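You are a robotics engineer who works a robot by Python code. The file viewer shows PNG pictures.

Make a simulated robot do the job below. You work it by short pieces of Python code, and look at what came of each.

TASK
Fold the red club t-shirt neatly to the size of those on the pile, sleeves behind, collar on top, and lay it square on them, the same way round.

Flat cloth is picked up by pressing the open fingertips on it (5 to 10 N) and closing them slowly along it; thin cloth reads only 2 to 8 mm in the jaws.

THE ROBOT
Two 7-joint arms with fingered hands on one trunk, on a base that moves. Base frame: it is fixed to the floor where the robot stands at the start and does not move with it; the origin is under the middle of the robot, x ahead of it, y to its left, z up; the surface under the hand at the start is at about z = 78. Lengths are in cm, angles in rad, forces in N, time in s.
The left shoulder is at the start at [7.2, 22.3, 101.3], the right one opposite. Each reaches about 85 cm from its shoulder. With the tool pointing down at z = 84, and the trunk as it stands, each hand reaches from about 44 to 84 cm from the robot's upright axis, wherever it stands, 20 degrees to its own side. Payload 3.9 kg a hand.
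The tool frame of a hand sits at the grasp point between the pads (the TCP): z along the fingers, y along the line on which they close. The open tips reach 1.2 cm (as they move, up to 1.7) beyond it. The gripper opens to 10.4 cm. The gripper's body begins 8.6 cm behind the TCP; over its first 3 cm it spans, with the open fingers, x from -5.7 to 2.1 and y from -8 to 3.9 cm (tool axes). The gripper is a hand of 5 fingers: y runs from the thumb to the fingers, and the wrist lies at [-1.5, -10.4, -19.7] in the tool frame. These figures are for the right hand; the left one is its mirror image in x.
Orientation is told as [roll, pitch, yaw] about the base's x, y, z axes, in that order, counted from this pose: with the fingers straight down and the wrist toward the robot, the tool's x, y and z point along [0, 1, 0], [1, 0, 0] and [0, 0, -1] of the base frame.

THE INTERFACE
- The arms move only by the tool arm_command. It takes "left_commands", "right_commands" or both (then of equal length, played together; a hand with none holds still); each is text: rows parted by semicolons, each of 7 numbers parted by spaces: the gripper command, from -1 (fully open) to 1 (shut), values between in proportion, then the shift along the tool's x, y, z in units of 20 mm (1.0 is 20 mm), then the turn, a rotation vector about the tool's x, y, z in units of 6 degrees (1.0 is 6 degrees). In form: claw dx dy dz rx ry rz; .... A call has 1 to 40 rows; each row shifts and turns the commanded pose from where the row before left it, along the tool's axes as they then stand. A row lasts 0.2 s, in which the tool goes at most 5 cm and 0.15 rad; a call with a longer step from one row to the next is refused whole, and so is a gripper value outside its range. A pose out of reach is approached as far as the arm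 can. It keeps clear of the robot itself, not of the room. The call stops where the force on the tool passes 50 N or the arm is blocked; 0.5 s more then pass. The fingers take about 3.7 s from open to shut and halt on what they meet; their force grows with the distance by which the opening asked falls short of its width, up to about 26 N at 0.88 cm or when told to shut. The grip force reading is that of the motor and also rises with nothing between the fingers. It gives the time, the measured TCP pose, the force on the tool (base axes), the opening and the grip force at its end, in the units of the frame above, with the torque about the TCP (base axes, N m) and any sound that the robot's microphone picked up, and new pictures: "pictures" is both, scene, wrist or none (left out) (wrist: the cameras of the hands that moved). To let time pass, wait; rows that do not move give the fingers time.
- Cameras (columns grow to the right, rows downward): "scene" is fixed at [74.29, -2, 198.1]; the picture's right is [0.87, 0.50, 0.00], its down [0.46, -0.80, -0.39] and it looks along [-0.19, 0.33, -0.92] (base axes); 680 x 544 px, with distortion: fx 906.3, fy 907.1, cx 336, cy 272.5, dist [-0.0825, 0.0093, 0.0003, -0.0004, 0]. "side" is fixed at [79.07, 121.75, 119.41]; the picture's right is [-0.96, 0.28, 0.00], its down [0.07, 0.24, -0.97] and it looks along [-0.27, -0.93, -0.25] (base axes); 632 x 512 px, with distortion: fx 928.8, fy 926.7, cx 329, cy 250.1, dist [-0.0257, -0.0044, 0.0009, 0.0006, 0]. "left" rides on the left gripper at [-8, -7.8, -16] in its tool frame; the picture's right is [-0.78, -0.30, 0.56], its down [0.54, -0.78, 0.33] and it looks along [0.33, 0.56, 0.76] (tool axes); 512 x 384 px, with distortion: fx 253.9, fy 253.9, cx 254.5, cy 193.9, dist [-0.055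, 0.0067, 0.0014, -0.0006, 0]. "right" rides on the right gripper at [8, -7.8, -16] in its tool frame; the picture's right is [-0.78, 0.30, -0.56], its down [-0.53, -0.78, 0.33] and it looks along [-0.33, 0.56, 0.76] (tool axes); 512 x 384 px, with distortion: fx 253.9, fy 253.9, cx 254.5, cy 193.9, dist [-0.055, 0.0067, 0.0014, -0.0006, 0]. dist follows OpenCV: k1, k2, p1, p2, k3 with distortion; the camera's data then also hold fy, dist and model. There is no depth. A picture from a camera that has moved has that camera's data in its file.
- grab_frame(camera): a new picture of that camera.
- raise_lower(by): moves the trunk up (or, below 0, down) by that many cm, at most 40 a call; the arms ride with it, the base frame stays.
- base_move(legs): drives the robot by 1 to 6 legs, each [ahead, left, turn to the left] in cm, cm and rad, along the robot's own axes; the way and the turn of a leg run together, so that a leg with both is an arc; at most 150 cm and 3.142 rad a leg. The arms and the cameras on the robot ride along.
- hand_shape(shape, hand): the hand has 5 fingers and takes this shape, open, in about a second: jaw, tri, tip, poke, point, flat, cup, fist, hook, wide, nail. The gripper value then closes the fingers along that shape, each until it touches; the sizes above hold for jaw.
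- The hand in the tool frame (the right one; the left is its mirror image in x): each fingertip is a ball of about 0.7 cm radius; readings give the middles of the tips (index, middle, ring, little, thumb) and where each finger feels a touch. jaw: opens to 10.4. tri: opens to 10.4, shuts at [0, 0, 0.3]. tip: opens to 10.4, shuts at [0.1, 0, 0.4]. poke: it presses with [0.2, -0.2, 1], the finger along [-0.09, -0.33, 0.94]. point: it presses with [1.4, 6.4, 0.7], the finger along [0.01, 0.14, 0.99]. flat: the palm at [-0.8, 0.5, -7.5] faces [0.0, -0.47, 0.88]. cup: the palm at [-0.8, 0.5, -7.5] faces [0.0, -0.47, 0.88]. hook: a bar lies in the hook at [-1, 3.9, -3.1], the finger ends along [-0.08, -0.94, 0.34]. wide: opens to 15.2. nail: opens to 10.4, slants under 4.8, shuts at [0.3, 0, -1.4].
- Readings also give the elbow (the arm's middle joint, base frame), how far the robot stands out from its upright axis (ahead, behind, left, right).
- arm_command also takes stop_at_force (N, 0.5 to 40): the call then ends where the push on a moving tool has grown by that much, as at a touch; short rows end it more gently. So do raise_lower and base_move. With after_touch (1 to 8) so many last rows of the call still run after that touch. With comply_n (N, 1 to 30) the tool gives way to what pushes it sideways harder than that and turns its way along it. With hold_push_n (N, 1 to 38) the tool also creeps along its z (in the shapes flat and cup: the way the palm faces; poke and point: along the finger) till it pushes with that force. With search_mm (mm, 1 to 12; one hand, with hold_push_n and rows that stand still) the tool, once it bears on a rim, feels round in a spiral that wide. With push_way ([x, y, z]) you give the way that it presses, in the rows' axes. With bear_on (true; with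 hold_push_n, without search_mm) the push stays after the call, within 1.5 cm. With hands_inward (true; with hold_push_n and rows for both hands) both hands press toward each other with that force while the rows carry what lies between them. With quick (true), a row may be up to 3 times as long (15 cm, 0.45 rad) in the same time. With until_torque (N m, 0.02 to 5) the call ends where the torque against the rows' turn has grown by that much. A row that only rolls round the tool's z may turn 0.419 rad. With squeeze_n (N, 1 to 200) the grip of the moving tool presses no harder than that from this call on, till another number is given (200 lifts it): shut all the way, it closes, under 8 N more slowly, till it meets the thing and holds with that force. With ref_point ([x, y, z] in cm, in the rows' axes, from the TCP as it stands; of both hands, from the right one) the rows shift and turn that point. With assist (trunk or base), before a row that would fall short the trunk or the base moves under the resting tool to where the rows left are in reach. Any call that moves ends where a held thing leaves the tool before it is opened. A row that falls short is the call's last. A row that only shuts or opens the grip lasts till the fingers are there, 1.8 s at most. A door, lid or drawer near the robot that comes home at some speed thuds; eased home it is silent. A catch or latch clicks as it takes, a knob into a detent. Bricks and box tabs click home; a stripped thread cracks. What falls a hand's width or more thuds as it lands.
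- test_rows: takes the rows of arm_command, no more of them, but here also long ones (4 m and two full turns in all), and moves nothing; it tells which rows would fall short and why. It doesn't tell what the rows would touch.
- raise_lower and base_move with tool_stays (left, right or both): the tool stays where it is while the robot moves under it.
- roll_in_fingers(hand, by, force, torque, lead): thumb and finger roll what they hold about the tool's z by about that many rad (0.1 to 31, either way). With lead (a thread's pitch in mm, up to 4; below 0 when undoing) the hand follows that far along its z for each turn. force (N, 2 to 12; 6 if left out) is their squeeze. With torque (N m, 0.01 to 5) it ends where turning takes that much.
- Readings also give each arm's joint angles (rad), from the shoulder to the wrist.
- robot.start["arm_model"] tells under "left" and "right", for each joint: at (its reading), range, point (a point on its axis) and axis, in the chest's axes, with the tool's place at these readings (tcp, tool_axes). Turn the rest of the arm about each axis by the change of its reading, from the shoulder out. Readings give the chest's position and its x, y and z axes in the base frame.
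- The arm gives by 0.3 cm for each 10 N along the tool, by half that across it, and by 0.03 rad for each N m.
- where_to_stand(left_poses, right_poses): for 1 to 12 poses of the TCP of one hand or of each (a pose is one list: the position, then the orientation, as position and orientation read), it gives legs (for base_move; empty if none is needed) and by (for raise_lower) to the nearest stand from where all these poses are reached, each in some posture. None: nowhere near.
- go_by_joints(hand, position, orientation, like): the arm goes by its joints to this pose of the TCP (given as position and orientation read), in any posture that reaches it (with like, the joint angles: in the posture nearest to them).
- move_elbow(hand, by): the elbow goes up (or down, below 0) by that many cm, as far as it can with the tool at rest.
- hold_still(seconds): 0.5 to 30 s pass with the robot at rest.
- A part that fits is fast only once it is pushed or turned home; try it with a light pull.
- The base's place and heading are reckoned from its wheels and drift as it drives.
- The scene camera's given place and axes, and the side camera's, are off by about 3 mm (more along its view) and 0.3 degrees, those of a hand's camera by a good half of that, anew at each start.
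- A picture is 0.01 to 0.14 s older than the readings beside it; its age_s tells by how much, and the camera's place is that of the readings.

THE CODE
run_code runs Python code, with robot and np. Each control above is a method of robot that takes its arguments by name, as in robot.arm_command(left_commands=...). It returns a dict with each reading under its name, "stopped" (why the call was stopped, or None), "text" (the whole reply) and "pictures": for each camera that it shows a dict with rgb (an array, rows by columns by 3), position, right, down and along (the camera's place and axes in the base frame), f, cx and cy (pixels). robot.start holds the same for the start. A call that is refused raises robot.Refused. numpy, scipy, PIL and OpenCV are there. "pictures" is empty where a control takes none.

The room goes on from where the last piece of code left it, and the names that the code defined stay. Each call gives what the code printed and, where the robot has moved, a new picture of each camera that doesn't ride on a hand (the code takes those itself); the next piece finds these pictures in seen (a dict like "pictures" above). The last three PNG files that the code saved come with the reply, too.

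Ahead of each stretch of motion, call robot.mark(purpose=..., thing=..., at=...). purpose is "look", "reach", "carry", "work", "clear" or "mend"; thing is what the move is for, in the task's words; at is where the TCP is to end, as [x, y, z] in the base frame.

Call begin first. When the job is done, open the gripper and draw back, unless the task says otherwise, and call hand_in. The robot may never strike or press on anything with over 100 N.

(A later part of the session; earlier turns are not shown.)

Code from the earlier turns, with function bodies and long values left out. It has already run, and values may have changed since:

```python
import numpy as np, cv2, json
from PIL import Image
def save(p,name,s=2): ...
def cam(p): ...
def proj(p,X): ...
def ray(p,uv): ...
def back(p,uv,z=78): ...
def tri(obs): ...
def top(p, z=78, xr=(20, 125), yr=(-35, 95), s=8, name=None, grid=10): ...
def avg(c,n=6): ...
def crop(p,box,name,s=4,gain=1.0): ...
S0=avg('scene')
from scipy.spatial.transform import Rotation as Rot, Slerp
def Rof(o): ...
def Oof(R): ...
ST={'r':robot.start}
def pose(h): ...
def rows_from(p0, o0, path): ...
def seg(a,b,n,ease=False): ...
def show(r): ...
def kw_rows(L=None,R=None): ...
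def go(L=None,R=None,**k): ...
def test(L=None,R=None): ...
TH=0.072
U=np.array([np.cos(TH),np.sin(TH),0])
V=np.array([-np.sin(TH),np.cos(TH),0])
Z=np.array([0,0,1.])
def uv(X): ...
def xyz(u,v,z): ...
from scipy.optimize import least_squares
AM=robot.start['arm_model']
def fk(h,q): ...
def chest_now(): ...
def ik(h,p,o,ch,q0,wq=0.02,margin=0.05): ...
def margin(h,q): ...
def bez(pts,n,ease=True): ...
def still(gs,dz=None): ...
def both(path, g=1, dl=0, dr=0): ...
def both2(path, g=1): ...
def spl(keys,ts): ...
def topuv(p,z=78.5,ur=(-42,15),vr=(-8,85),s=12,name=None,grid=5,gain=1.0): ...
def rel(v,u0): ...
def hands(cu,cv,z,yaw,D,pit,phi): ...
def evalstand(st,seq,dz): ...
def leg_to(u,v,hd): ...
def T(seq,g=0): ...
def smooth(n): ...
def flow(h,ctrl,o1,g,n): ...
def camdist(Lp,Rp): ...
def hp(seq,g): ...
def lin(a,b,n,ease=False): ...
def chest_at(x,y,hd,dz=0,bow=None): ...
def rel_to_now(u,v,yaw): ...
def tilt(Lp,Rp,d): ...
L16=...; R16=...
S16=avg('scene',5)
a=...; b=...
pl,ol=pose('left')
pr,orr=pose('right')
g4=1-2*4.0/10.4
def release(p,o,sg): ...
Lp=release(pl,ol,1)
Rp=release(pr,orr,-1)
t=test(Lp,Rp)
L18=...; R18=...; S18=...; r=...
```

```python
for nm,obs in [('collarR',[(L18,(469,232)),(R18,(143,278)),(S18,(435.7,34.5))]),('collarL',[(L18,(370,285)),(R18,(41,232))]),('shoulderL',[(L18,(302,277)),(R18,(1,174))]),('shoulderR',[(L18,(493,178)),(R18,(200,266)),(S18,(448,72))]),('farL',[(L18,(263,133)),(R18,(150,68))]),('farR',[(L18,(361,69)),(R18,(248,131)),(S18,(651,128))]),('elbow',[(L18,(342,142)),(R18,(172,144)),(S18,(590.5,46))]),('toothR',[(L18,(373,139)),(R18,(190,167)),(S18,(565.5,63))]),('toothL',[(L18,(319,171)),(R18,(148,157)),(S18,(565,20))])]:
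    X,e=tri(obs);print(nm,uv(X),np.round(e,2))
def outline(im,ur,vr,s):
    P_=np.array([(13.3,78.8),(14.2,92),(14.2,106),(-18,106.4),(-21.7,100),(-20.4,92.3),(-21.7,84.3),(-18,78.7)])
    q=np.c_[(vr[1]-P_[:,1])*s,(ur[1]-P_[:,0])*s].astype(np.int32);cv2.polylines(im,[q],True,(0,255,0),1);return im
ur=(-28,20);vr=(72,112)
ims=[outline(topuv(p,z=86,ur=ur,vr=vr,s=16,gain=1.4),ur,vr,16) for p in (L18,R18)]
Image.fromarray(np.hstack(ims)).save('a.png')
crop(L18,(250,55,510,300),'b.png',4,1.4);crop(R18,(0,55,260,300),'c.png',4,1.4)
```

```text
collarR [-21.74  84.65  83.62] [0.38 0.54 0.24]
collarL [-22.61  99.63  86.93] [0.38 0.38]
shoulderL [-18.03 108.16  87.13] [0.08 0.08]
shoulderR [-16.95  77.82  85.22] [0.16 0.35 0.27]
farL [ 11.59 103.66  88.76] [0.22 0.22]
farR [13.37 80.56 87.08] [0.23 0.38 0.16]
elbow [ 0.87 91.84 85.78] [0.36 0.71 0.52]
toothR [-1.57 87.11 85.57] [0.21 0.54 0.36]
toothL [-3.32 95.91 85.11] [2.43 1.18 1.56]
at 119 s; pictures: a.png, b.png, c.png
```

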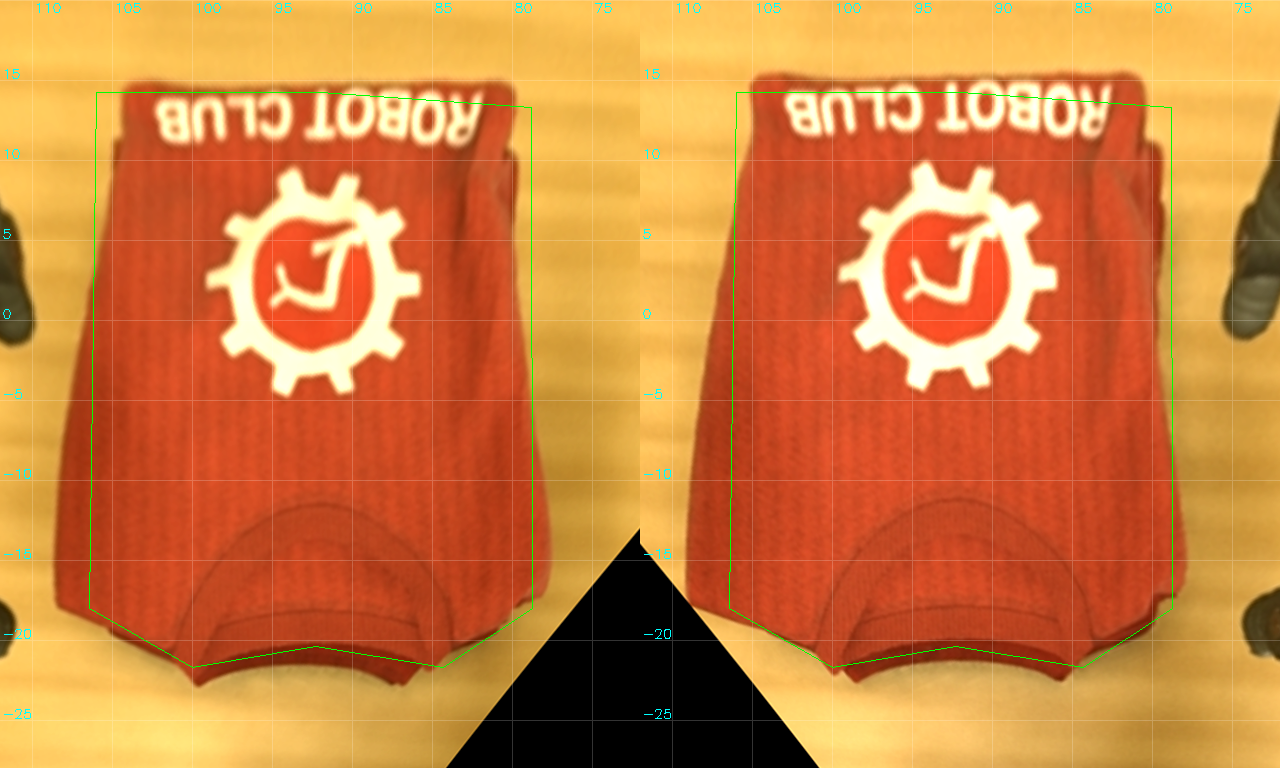

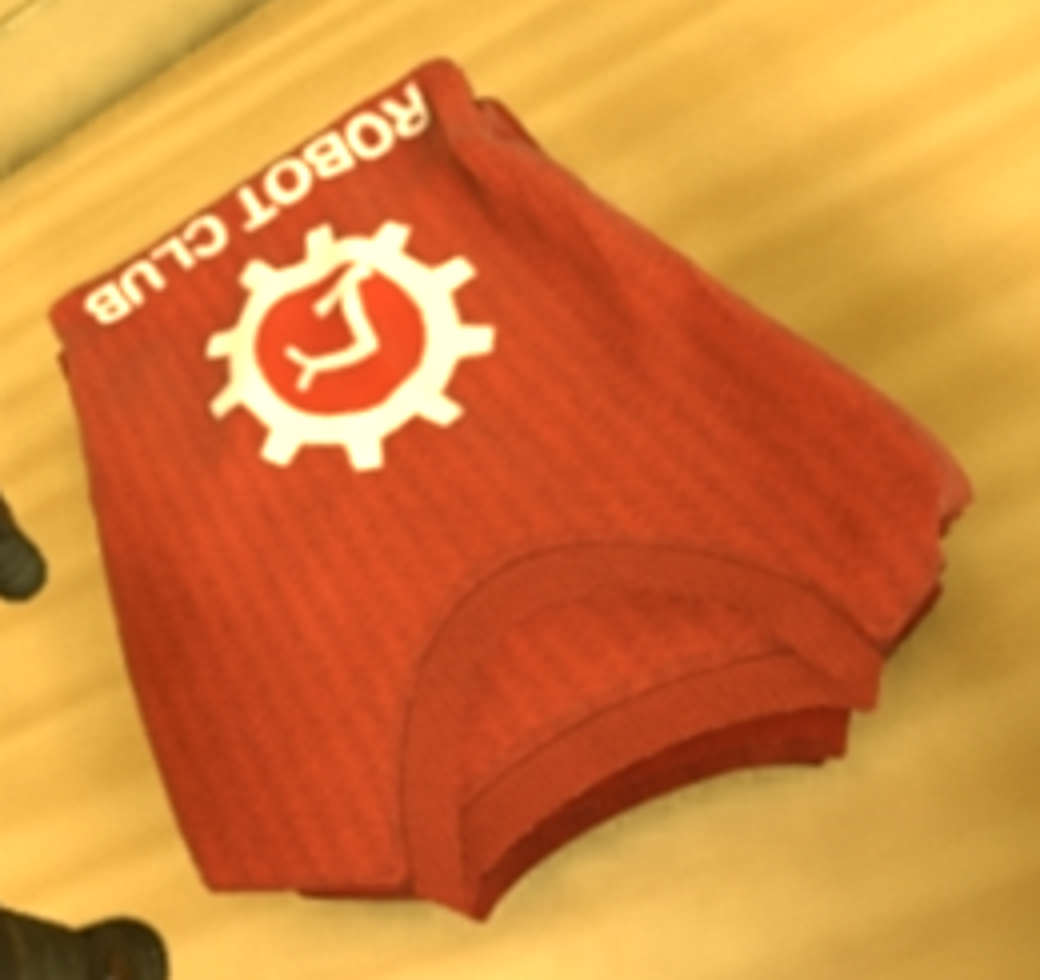

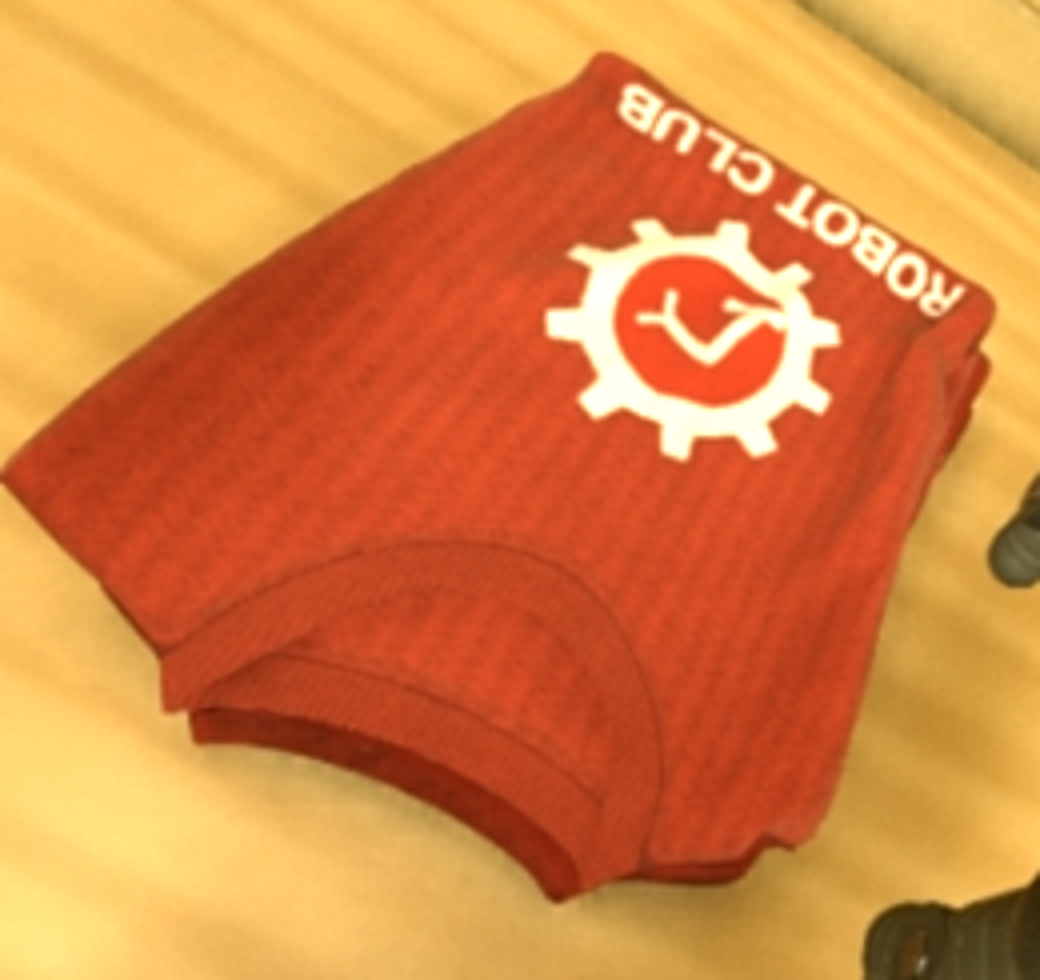

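```python
def ik_el(h,p,o,ch,q0,zel):
    c,Rc=ch;rg=np.array(AM[h]['range'])
    def f(q):
        a,R,pts,_=fk(h,q)
        return np.r_[(Rc@a+c-p),30*Rot.from_matrix(Rof(o)@(Rc@R).T).as_rotvec(),0.2*((Rc@pts[3]+c)[2]-zel),0.01*(q-q0)]
    s=least_squares(f,q0,bounds=(rg[:,0]+0.03,rg[:,1]-0.03));q=s.x
    return q,np.abs(s.fun[:6]).max(),Rc@fk(h,q)[2][3]+c
qL=np.array(ST['r']['left_joint angles']);print(qL,ST['r']['right_joint angles'])
for z,ze in [(93,120),(84.3,116),(84.3,104)]:
    q,e,el=ik_el('left',xyz(-11,111.5,z),[0,0,TH+0.07],chest_now(),qL,ze);print(z,q.round(2),round(e,3),el.round(1))
test([(xyz(-11,111.5,93),[0,0,TH+0.07],-0.5),(xyz(-11,111.5,84.3),[0,0,TH+0.07],-0.5),(xyz(-11,106.5,84.3),[0,0,TH+0.07],-0.5)],[(xyz(-12,75,93),[0,0,TH-0.07],-0.2),(xyz(-12,75,84.3),[0,0,TH-0.07],-0.2),(xyz(-12,78.3,84.3),[0,0,TH-0.07],-0.2)])
```

```text
[ 2.241  0.932 -1.082  2.129  1.724 -1.798  1.213] [2.573, 0.59, -1.419, 2.077, -1.335, 1.67, -1.494]
93 [ 2.81  0.93 -2.47  2.18  1.43 -0.96  1.18] 0.0 [ 20.1 128.7 120. ]
84.3 [ 2.55  0.96 -2.48  2.23  1.08 -0.91  1.4 ] 0.0 [ 23.3 129.8 116. ]
84.3 [ 1.83  1.15 -1.61  2.23  1.02 -1.28  1.16] 0.0 [ 22.9 132.8 104. ]
every row is in reach
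left fingertips at the last pose, as now bent (base frame): [[57.4, 104.7, 83.9], [57.2, 106.4, 83.9], [57.1, 108.1, 84.3], [57.0, 109.5, 85.5], [49.3, 104.2, 84.0]]
right fingertips at the last pose, as now bent (base frame): [[58.5, 77.2, 83.9], [58.6, 75.4, 83.9], [58.6, 73.8, 84.2], [58.5, 72.4, 85.5], [50.4, 76.6, 84.0]]
at 119 s; pictures: scene, side
```

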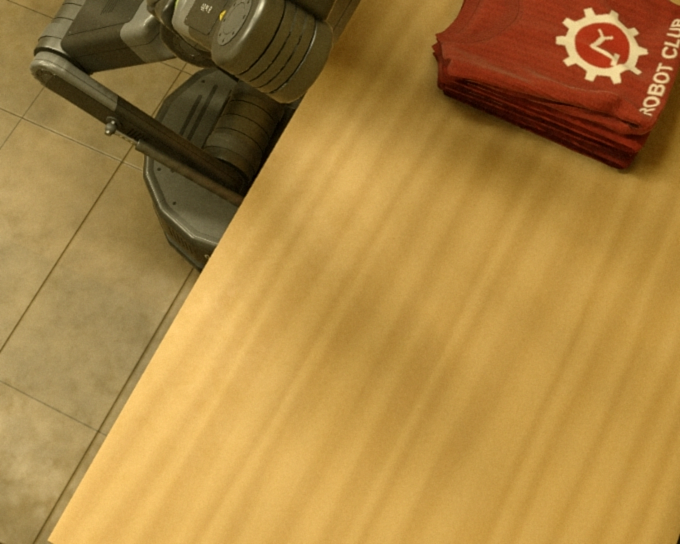

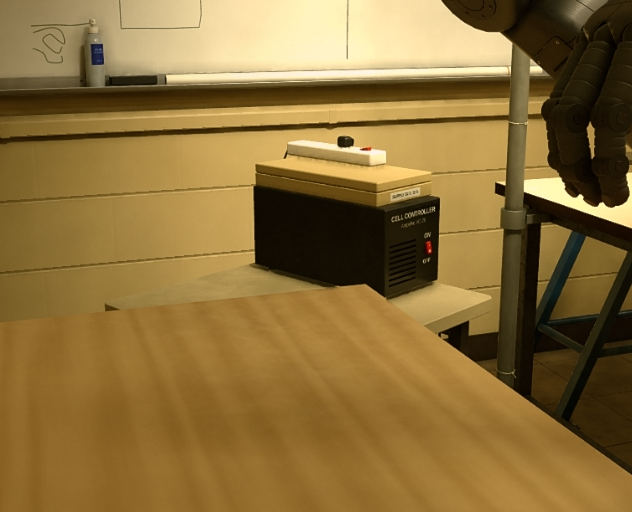

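```python
q,e,el=ik_el('left',xyz(-12,111,95),[0,0,TH+0.07],chest_now(),qL,122)
robot.mark(purpose='reach',thing='red club t-shirt',at=[float(x) for x in xyz(-11,111.3,84.6)])
r=robot.go_by_joints(hand='left',position=[float(x) for x in xyz(-12,111,95)],orientation=[0,0,TH+0.07],like=[float(x) for x in q]);show(r);print(r['left_elbow'])
gL=1-2*8/10.4;gR=1-2*5.5/10.4
tl=xyz(-11,111.3,84.6);tr=xyz(-12.3,75.0,84.6)
Lp=flow('left',[tl+Z*4,tl],[0,0,TH+0.07],gL,14);Rp=flow('right',[tr+Z*10,tr],[0,0,TH-0.07],gR,14)
t=test(Lp,Rp)
if 'every row' in t['text']:
    r=go(Lp,Rp);print(r['left_elbow'],r['right_elbow'])
    L19=avg('left',5);R19=avg('right',5);S19=avg('scene',4)
    save(L19,'a.png');save(R19,'b.png');crop(S19,(380,0,680,200),'c.png',4,1.5)
```

```text
t 120.8 stopped: None
left [52.06, 109.12, 95.02] [-0.005, 0.004, 0.141] F [0.0, 0.0, -0.3] w 6.65 gf 0.1
right [46.25, 78.13, 110.13] [0.113, 0.007, 0.068] F [-0.4, 0.0, 0.1] w 6.91 gf 0.0
[21.3, 131.7, 113.2]
every row is in reach
left fingertips at the last pose, as now bent (base frame): [[57.2, 109.5, 84.2], [57.1, 111.2, 84.2], [56.8, 112.9, 84.6], [56.7, 114.3, 85.8], [49.1, 108.9, 84.3]]
right fingertips at the last pose, as now bent (base frame): [[58.6, 73.9, 84.2], [58.7, 72.1, 84.2], [58.7, 70.5, 84.5], [58.6, 69.0, 85.8], [50.5, 73.2, 84.3]]
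t 124.0 stopped: None
left [53.12, 109.51, 84.58] [0.007, -0.002, 0.141] F [-0.2, 0.3, -0.3] w 7.99 gf 0.0
right [54.53, 73.17, 84.62] [0.0, -0.002, 0.002] F [-0.6, -0.1, 0.2] w 5.57 gf 0.1
[23.1, 132.1, 109.7] [46.6, 42.1, 111.0]
at 124 s; pictures: scene, side, a.png, b.png, c.png
```

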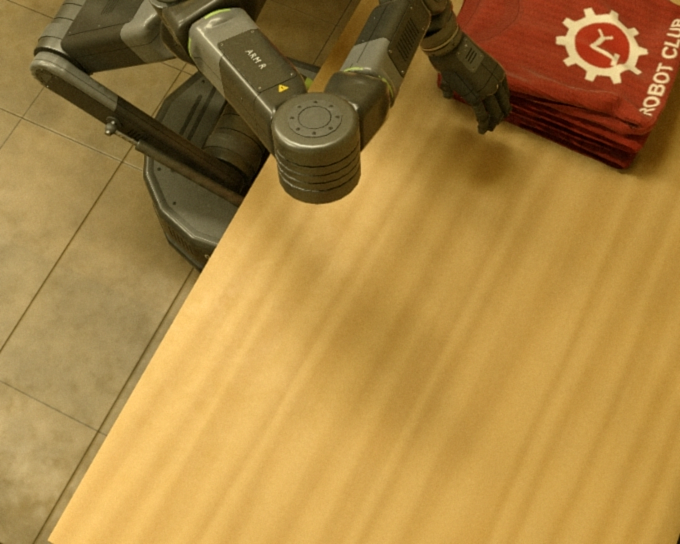

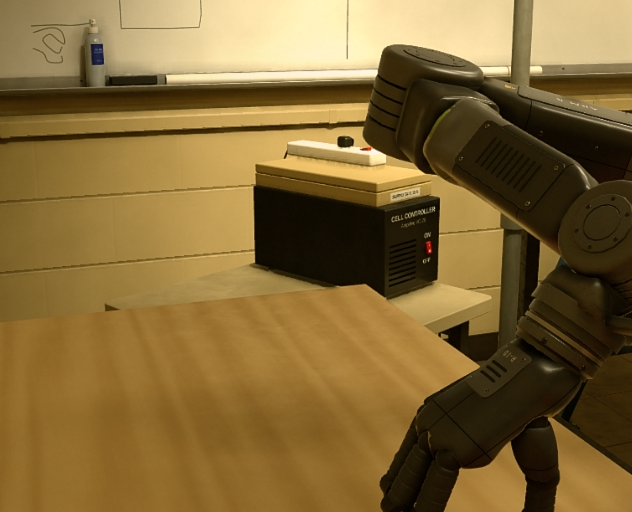

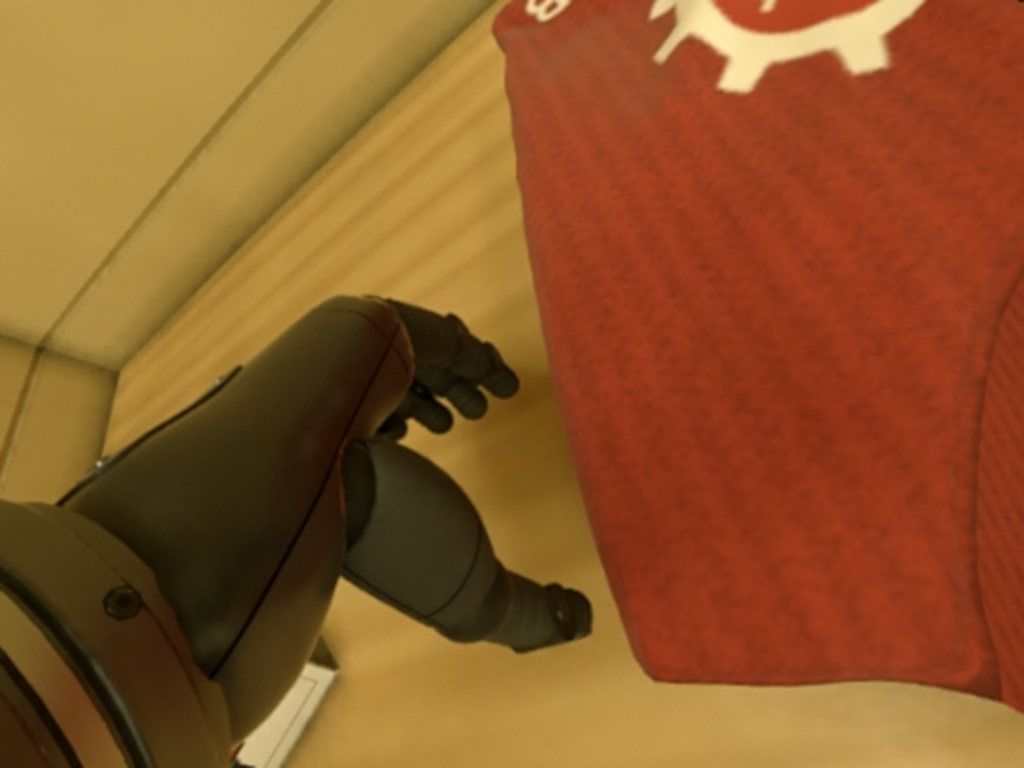

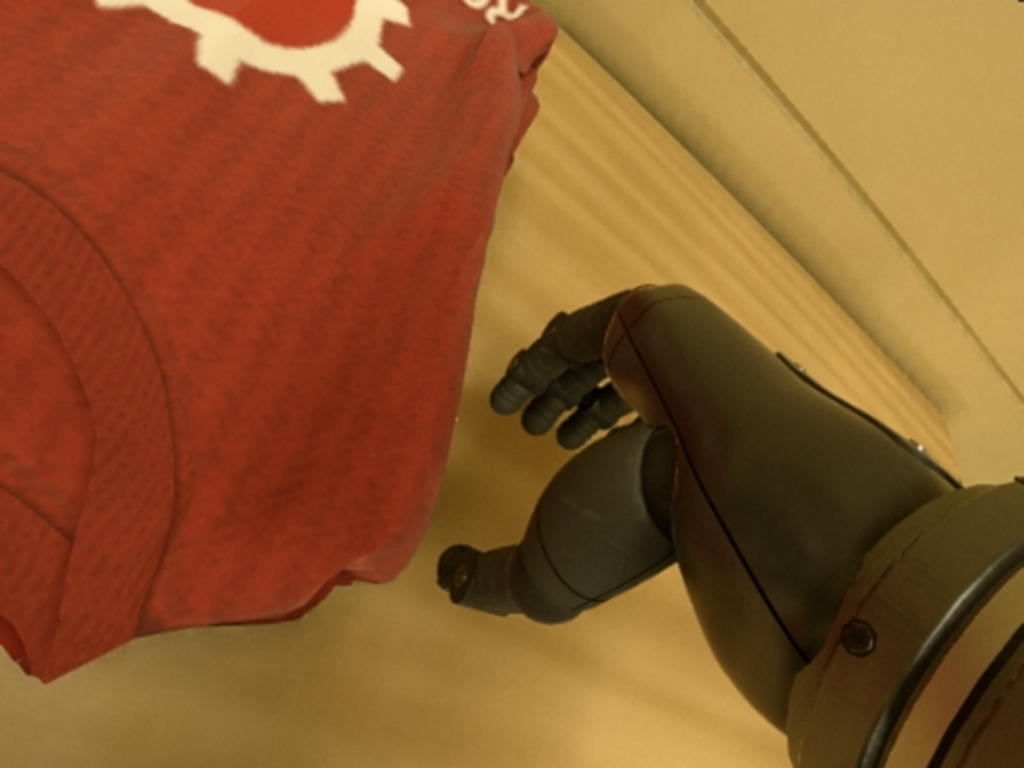

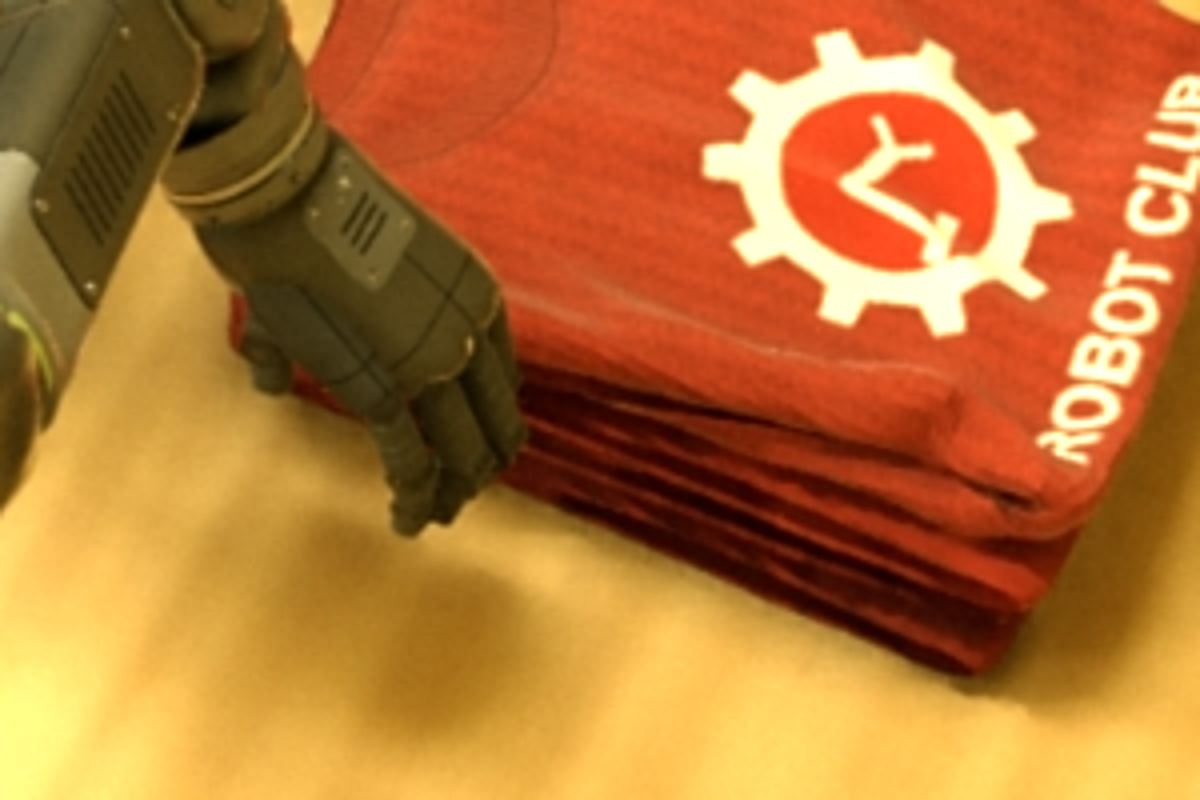

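```python
for nm,obs in [('shL',[(L19,(327,340)),(L18,(302,277)),(R18,(1,174.5))]),('shR',[(R19,(196,290)),(R18,(200,266)),(L18,(492,180))]),('collarR',[(R19,(23,341)),(L18,(469,232)),(R18,(145,278))]),('toothL',[(L19,(375,46)),(L18,(319,171.5)),(R18,(148,157))])]:
    X,e=tri(obs);print(nm,uv(X),np.round(e,2))
for z in (84.5,85.5,86.5):
    print(z,'left edge',uv(back(L19,[(327,340),(316,322),(296,262),(280,200),(263,120),(254,50)],z))[:,:2].tolist())
    print(z,'right edge',uv(back(R19,[(203,284),(219,250),(232,190),(244,120)],z))[:,:2].tolist())
for z in (84.5,85.5,86.5):
    print(z,'left edge R18',uv(back(R18,[(1,174.5),(20,155),(50,131),(90,104),(130,81)],z))[:,:2].tolist())
    print(z,'right edge L18',uv(back(L18,[(493,178),(482,163),(455,143),(420,118),(395,101)],z))[:,:2].tolist())
```

```text
shL [-18.2  107.91  87.52] [0.16 0.14 0.1 ]
shR [-17.01  78.18  85.74] [0.11 0.13 0.23]
collarR [-21.65  84.74  84.48] [0.18 0.23 0.22]
toothL [-1.15 96.6  83.64] [0.97 1.29 1.96]
84.5 left edge [[-18.31, 108.91], [-17.24, 109.2], [-13.41, 109.18], [-8.54, 108.77], [-0.08, 107.66], [10.4, 105.54]]
84.5 right edge [[-16.2, 77.38], [-13.69, 77.07], [-8.8, 77.65], [-1.38, 78.87]]
85.5 left edge [[-18.3, 108.53], [-17.29, 108.8], [-13.7, 108.78], [-9.13, 108.39], [-1.2, 107.36], [8.63, 105.37]]
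85.5 right edge [[-16.4, 77.76], [-14.04, 77.48], [-9.46, 78.02], [-2.49, 79.16]]
86.5 left edge [[-18.29, 108.14], [-17.35, 108.4], [-13.99, 108.38], [-9.73, 108.02], [-2.32, 107.05], [6.86, 105.19]]
86.5 right edge [[-16.59, 78.15], [-14.39, 77.88], [-10.11, 78.39], [-3.6, 79.46]]
84.5 left edge R18 [[-17.37, 109.53], [-13.62, 109.74], [-7.87, 109.39], [0.48, 108.29], [10.12, 106.46]]
84.5 right edge L18 [[-16.74, 77.29], [-14.08, 76.84], [-9.25, 77.42], [-2.04, 78.35], [3.91, 79.2]]
85.5 left edge R18 [[-17.61, 108.99], [-13.95, 109.2], [-8.34, 108.86], [-0.18, 107.78], [9.23, 105.99]]
85.5 right edge L18 [[-17.0, 77.79], [-14.4, 77.35], [-9.69, 77.91], [-2.65, 78.82], [3.16, 79.65]]
86.5 left edge R18 [[-17.85, 108.46], [-14.28, 108.66], [-8.8, 108.33], [-0.84, 107.28], [8.34, 105.53]]
86.5 right edge L18 [[-17.26, 78.29], [-14.73, 77.85], [-10.12, 78.41], [-3.25, 79.29], [2.41, 80.1]]
at 124 s; pictures: none, as the robot has not moved
```

```python
pl,ol=pose('left');pr,orr=pose('right')
Lp=seg((pl,ol,gL),(xyz(-11,106.6,85.2),ol,gL),10,True);Rp=seg((pr,orr,gR),(xyz(-12.3,78.1,84.7),orr,gR),10,True)
robot.mark(purpose='work',thing='red club t-shirt',at=[float(x) for x in Lp[-1][0]])
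r=go(Lp,Rp,stop_at_force=4);print(uv(r['left_position']),uv(r['right_position']))
L20=avg('left',4);R20=avg('right',4);S20=avg('scene',4)
save(L20,'a.png');save(R20,'b.png');crop(S20,(380,0,680,200),'c.png',4,1.5)
```

```text
t 126.8 stopped: None
left [53.46, 104.72, 85.25] [0.007, -0.002, 0.141] F [-0.3, 0.5, -0.1] w 7.99 gf 0.0
right [54.18, 76.19, 84.7] [0.0, -0.003, 0.0] F [-0.6, -1.7, 1.0] w 5.58 gf 0.0
[-10.95 106.53  85.25] [-12.29  78.03  84.7 ]
at 127 s; pictures: scene, side, a.png, b.png, c.png
```

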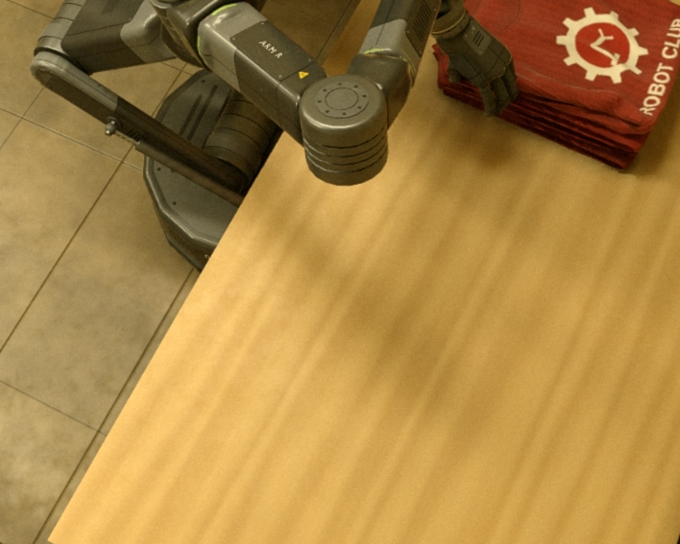

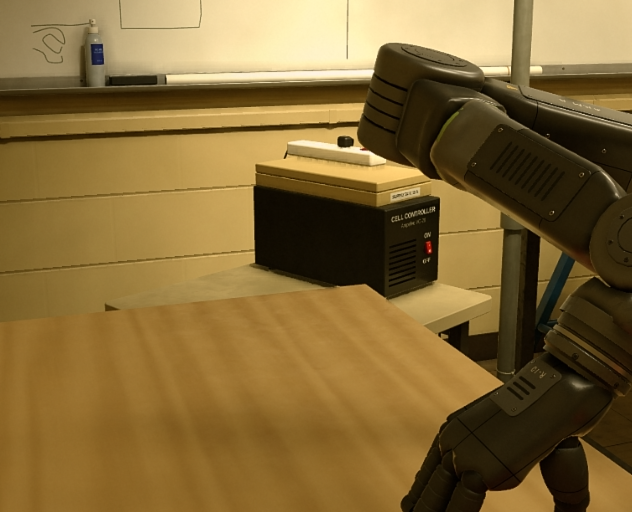

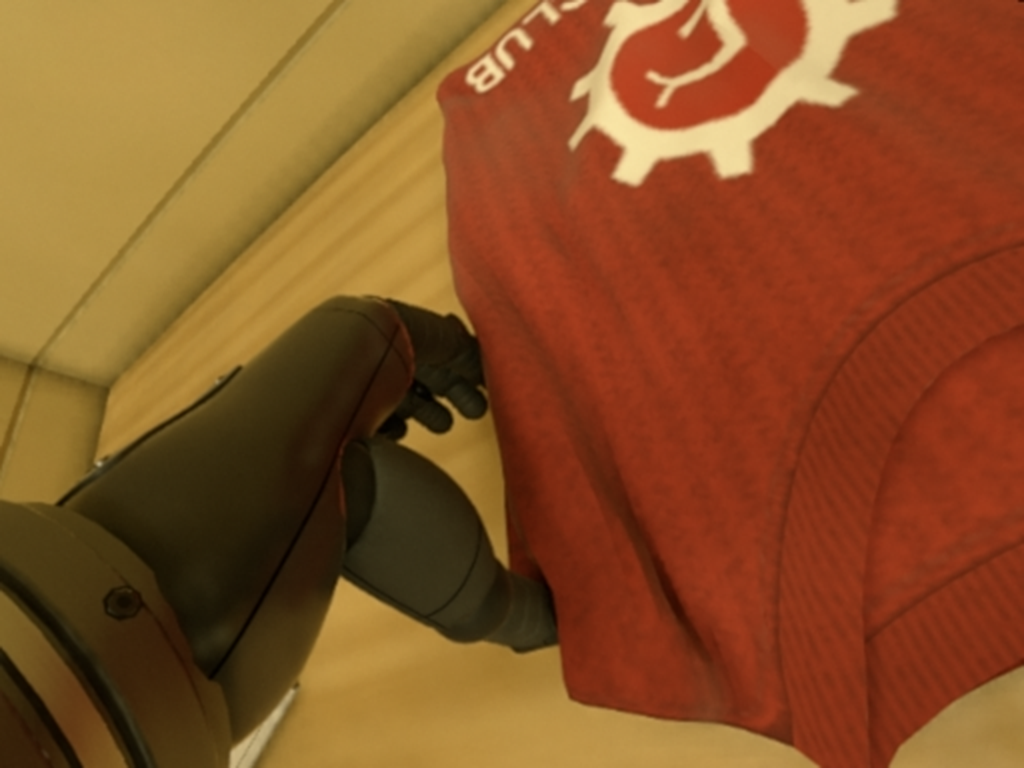

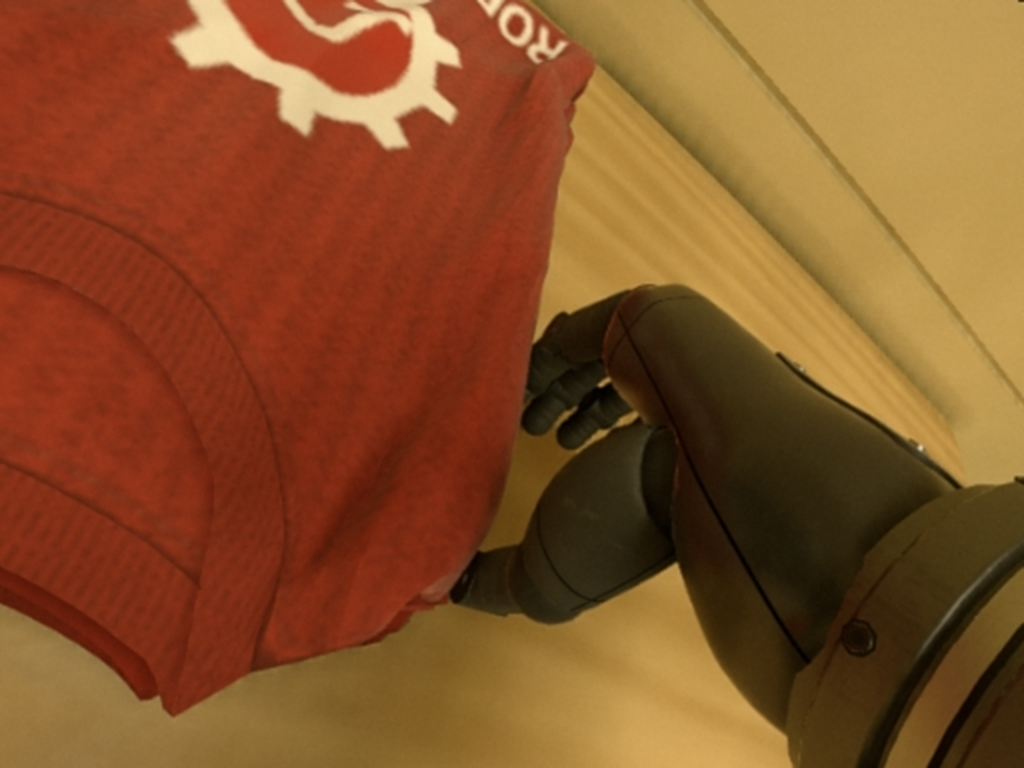

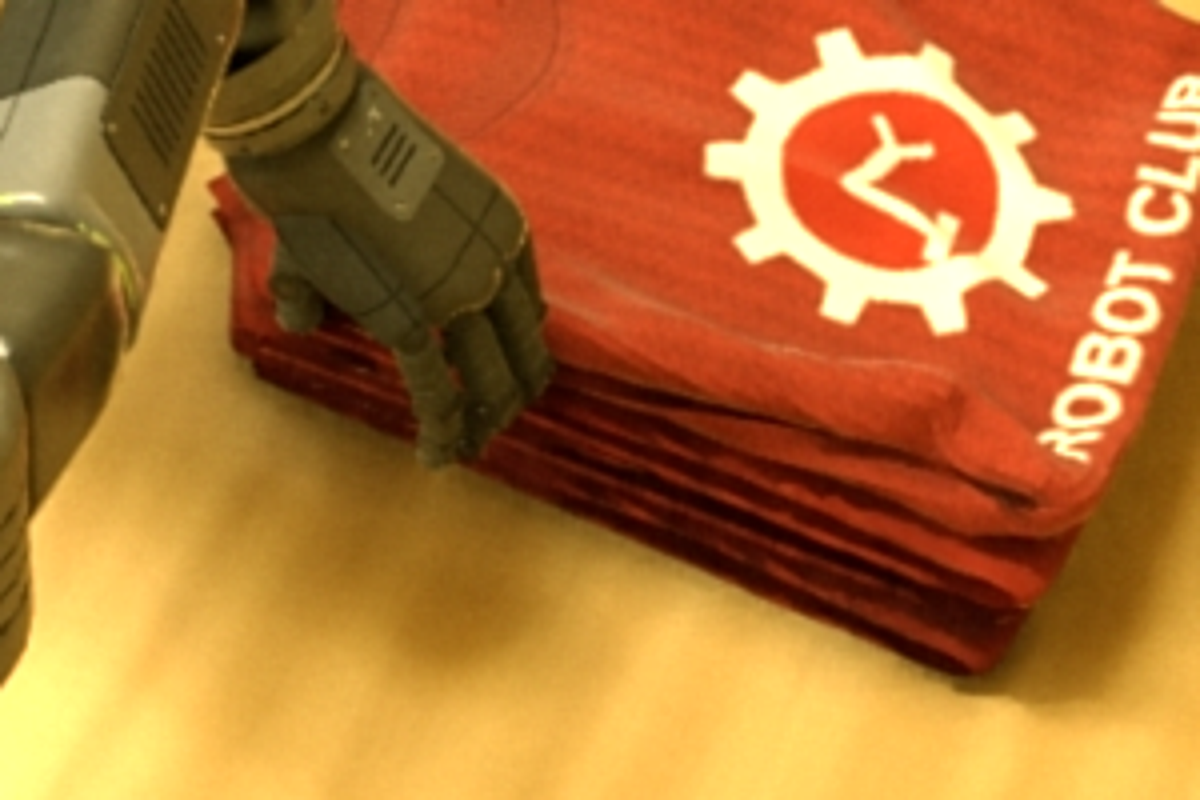

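```python
pl,ol=pose('left');pr,orr=pose('right')
Lp=seg((pl,ol,gL),(xyz(-11,110.3,85.6),ol,gL),7,True);Rp=seg((pr,orr,gR),(xyz(-12.3,75.3,85.1),orr,gR),7,True)
robot.mark(purpose='clear',thing='red club t-shirt',at=[float(x) for x in Lp[-1][0]])
r=go(Lp,Rp)
L21=avg('left',4);R21=avg('right',4);S21=avg('scene',4)
ur=(-26,16);vr=(72,114)
def pair(Lq,Rq,z):
    a=topuv(Lq,z=z,ur=ur,vr=(93,114),s=16,gain=1.4);b=topuv(Rq,z=z,ur=ur,vr=(72,93),s=16,gain=1.4)
    return outline(np.ascontiguousarray(np.hstack([a,b])),ur,vr,16)
Image.fromarray(np.hstack([pair(L19,R19,86.5),pair(L21,R21,86.5)])).save('c.png')
save(L21,'a.png');save(R21,'b.png')
```

```text
t 129.2 stopped: None
left [53.07, 108.52, 85.61] [0.005, -0.002, 0.141] F [0.0, 0.0, -0.1] w 7.99 gf 0.2
right [54.4, 73.54, 85.08] [0.0, -0.002, 0.002] F [-0.4, 0.2, 0.3] w 5.57 gf 0.1
at 129 s; pictures: scene, side, c.png, a.png, b.png
```

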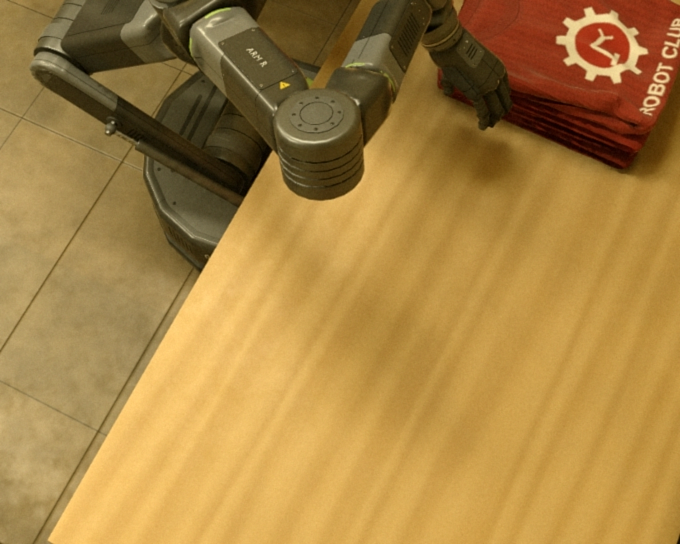

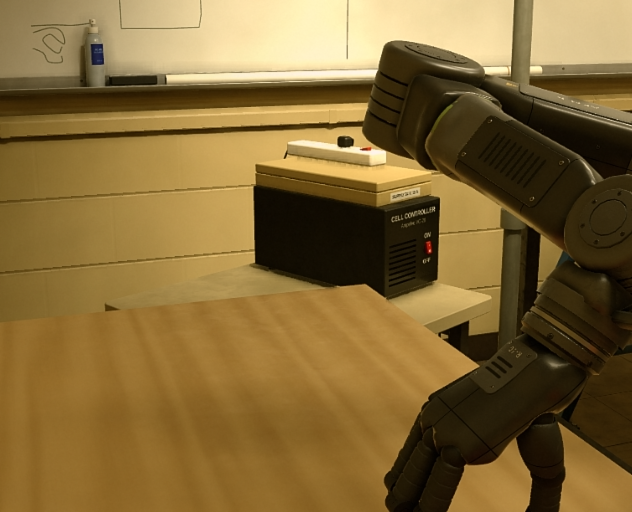

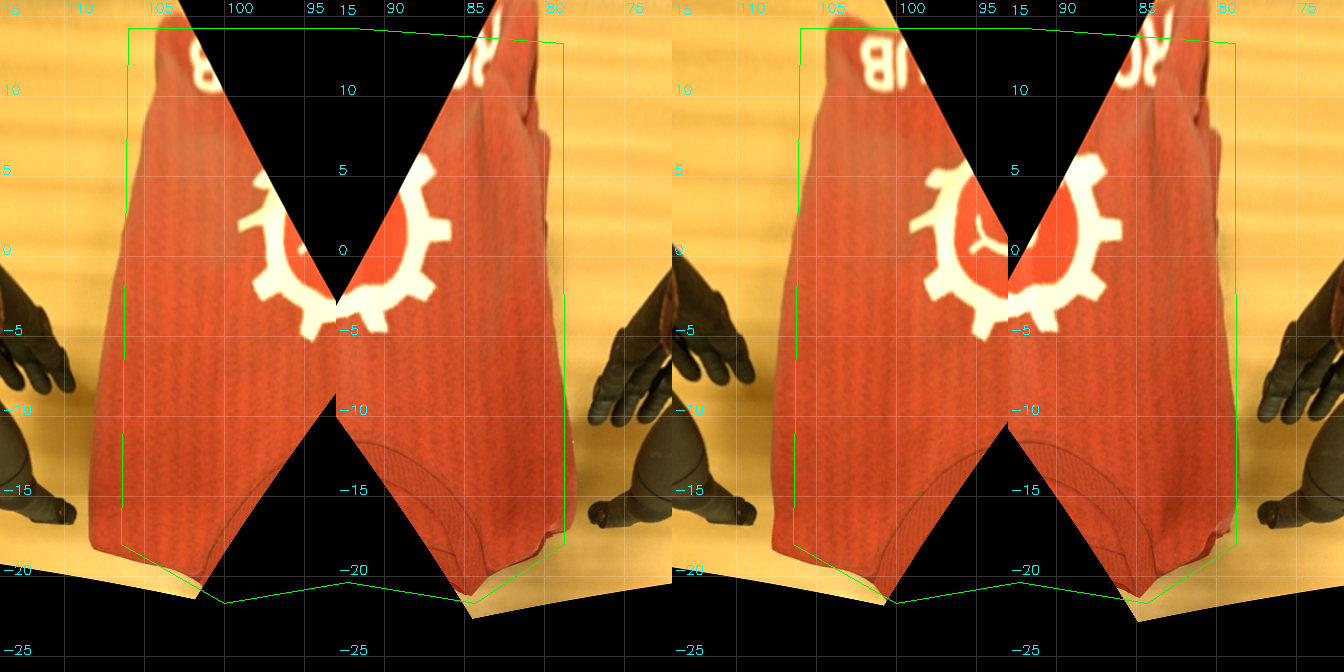

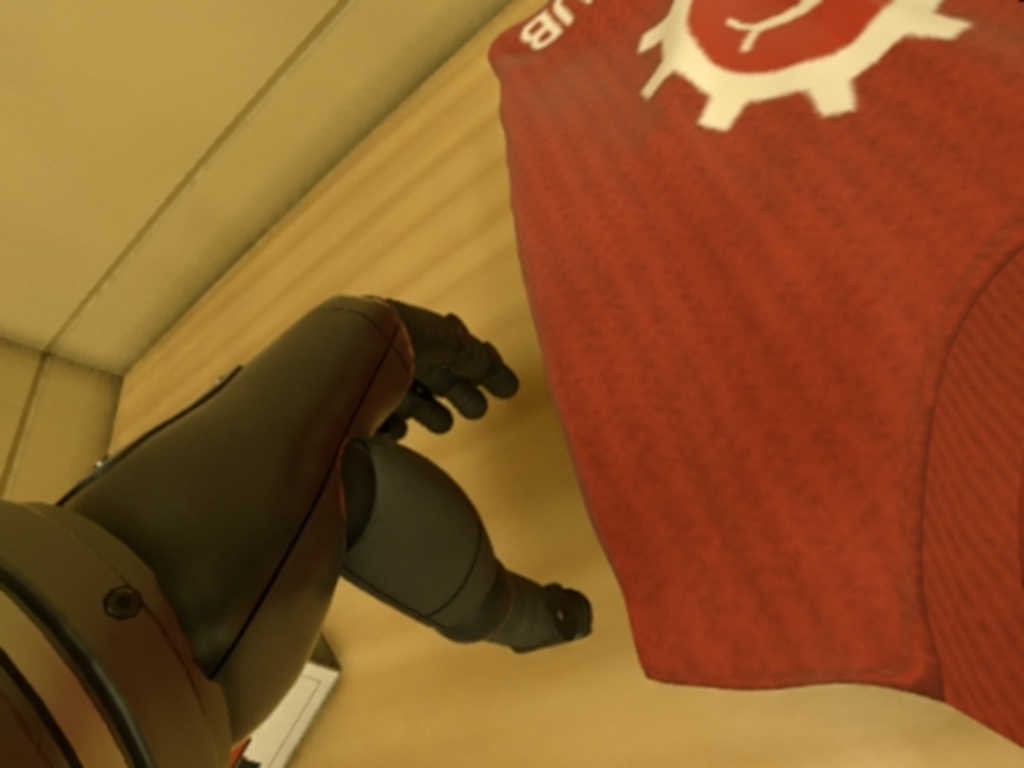

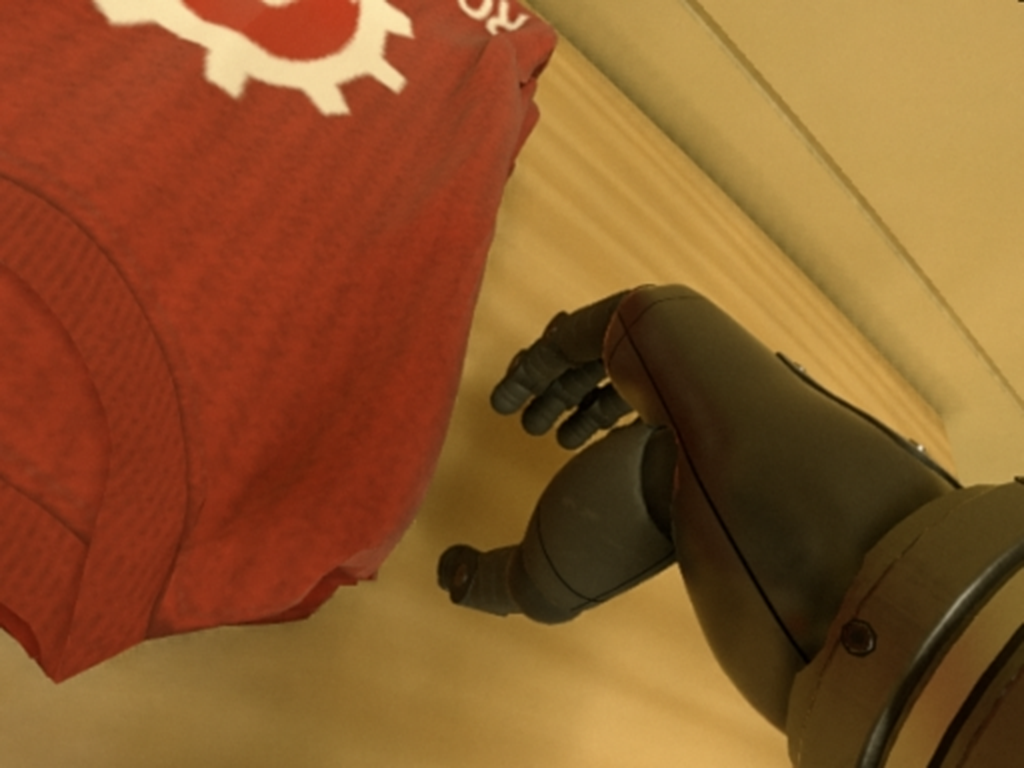

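```python
pl,ol=pose('left');pr,orr=pose('right')
el_=xyz(-22,106,110);er_=xyz(-22,78.5,110)
Lp=flow('left',[pl+Z*14+V*1,el_],[-0.1,0,TH],-1,16);Rp=flow('right',[pr+Z*14-V*1,er_],[0.1,0,TH],-1,16)
Lp=[(p,o,gL if i<4 else -1) for i,(p,o,g) in enumerate(Lp)];Rp=[(p,o,gR if i<4 else -1) for i,(p,o,g) in enumerate(Rp)]
t=test(Lp,Rp)
if 'every row' in t['text']:
    robot.mark(purpose='clear',thing='red club t-shirt',at=[float(x) for x in er_])
    r=go(Lp,Rp);print(r['left_elbow'])
    L22=avg('left',5);R22=avg('right',5);S22=avg('scene',5)
    ur=(-28,20);vr=(72,112)
    Image.fromarray(np.hstack([outline(topuv(p,z=86,ur=ur,vr=vr,s=16,gain=1.4),ur,vr,16) for p in (L22,R22)])).save('a.png')
    crop(S22,(380,0,680,200),'b.png',4,1.5);save(L22,'c.png')
```

```text
every row is in reach
left fingertips at the last pose, as now bent (base frame): [[47.2, 103.1, 109.6], [47.1, 104.8, 109.4], [47.1, 106.5, 109.6], [46.8, 108.0, 110.9], [37.7, 103.0, 109.6]]
right fingertips at the last pose, as now bent (base frame): [[47.8, 76.9, 109.7], [47.9, 75.2, 109.5], [48.1, 73.5, 109.6], [48.3, 71.8, 110.8], [40.8, 75.7, 109.7]]
t 132.9 stopped: None
left [42.43, 103.37, 109.9] [-0.101, 0.002, 0.075] F [-0.2, 0.4, -0.5] w 9.77 gf 0.0
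right [44.37, 75.95, 109.99] [0.106, -0.005, 0.07] F [-0.2, 0.1, 0.0] w 10.3 gf 0.0
[19.2, 130.59, 117.0]
at 134 s; pictures: scene, side, a.png, b.png, c.png
```

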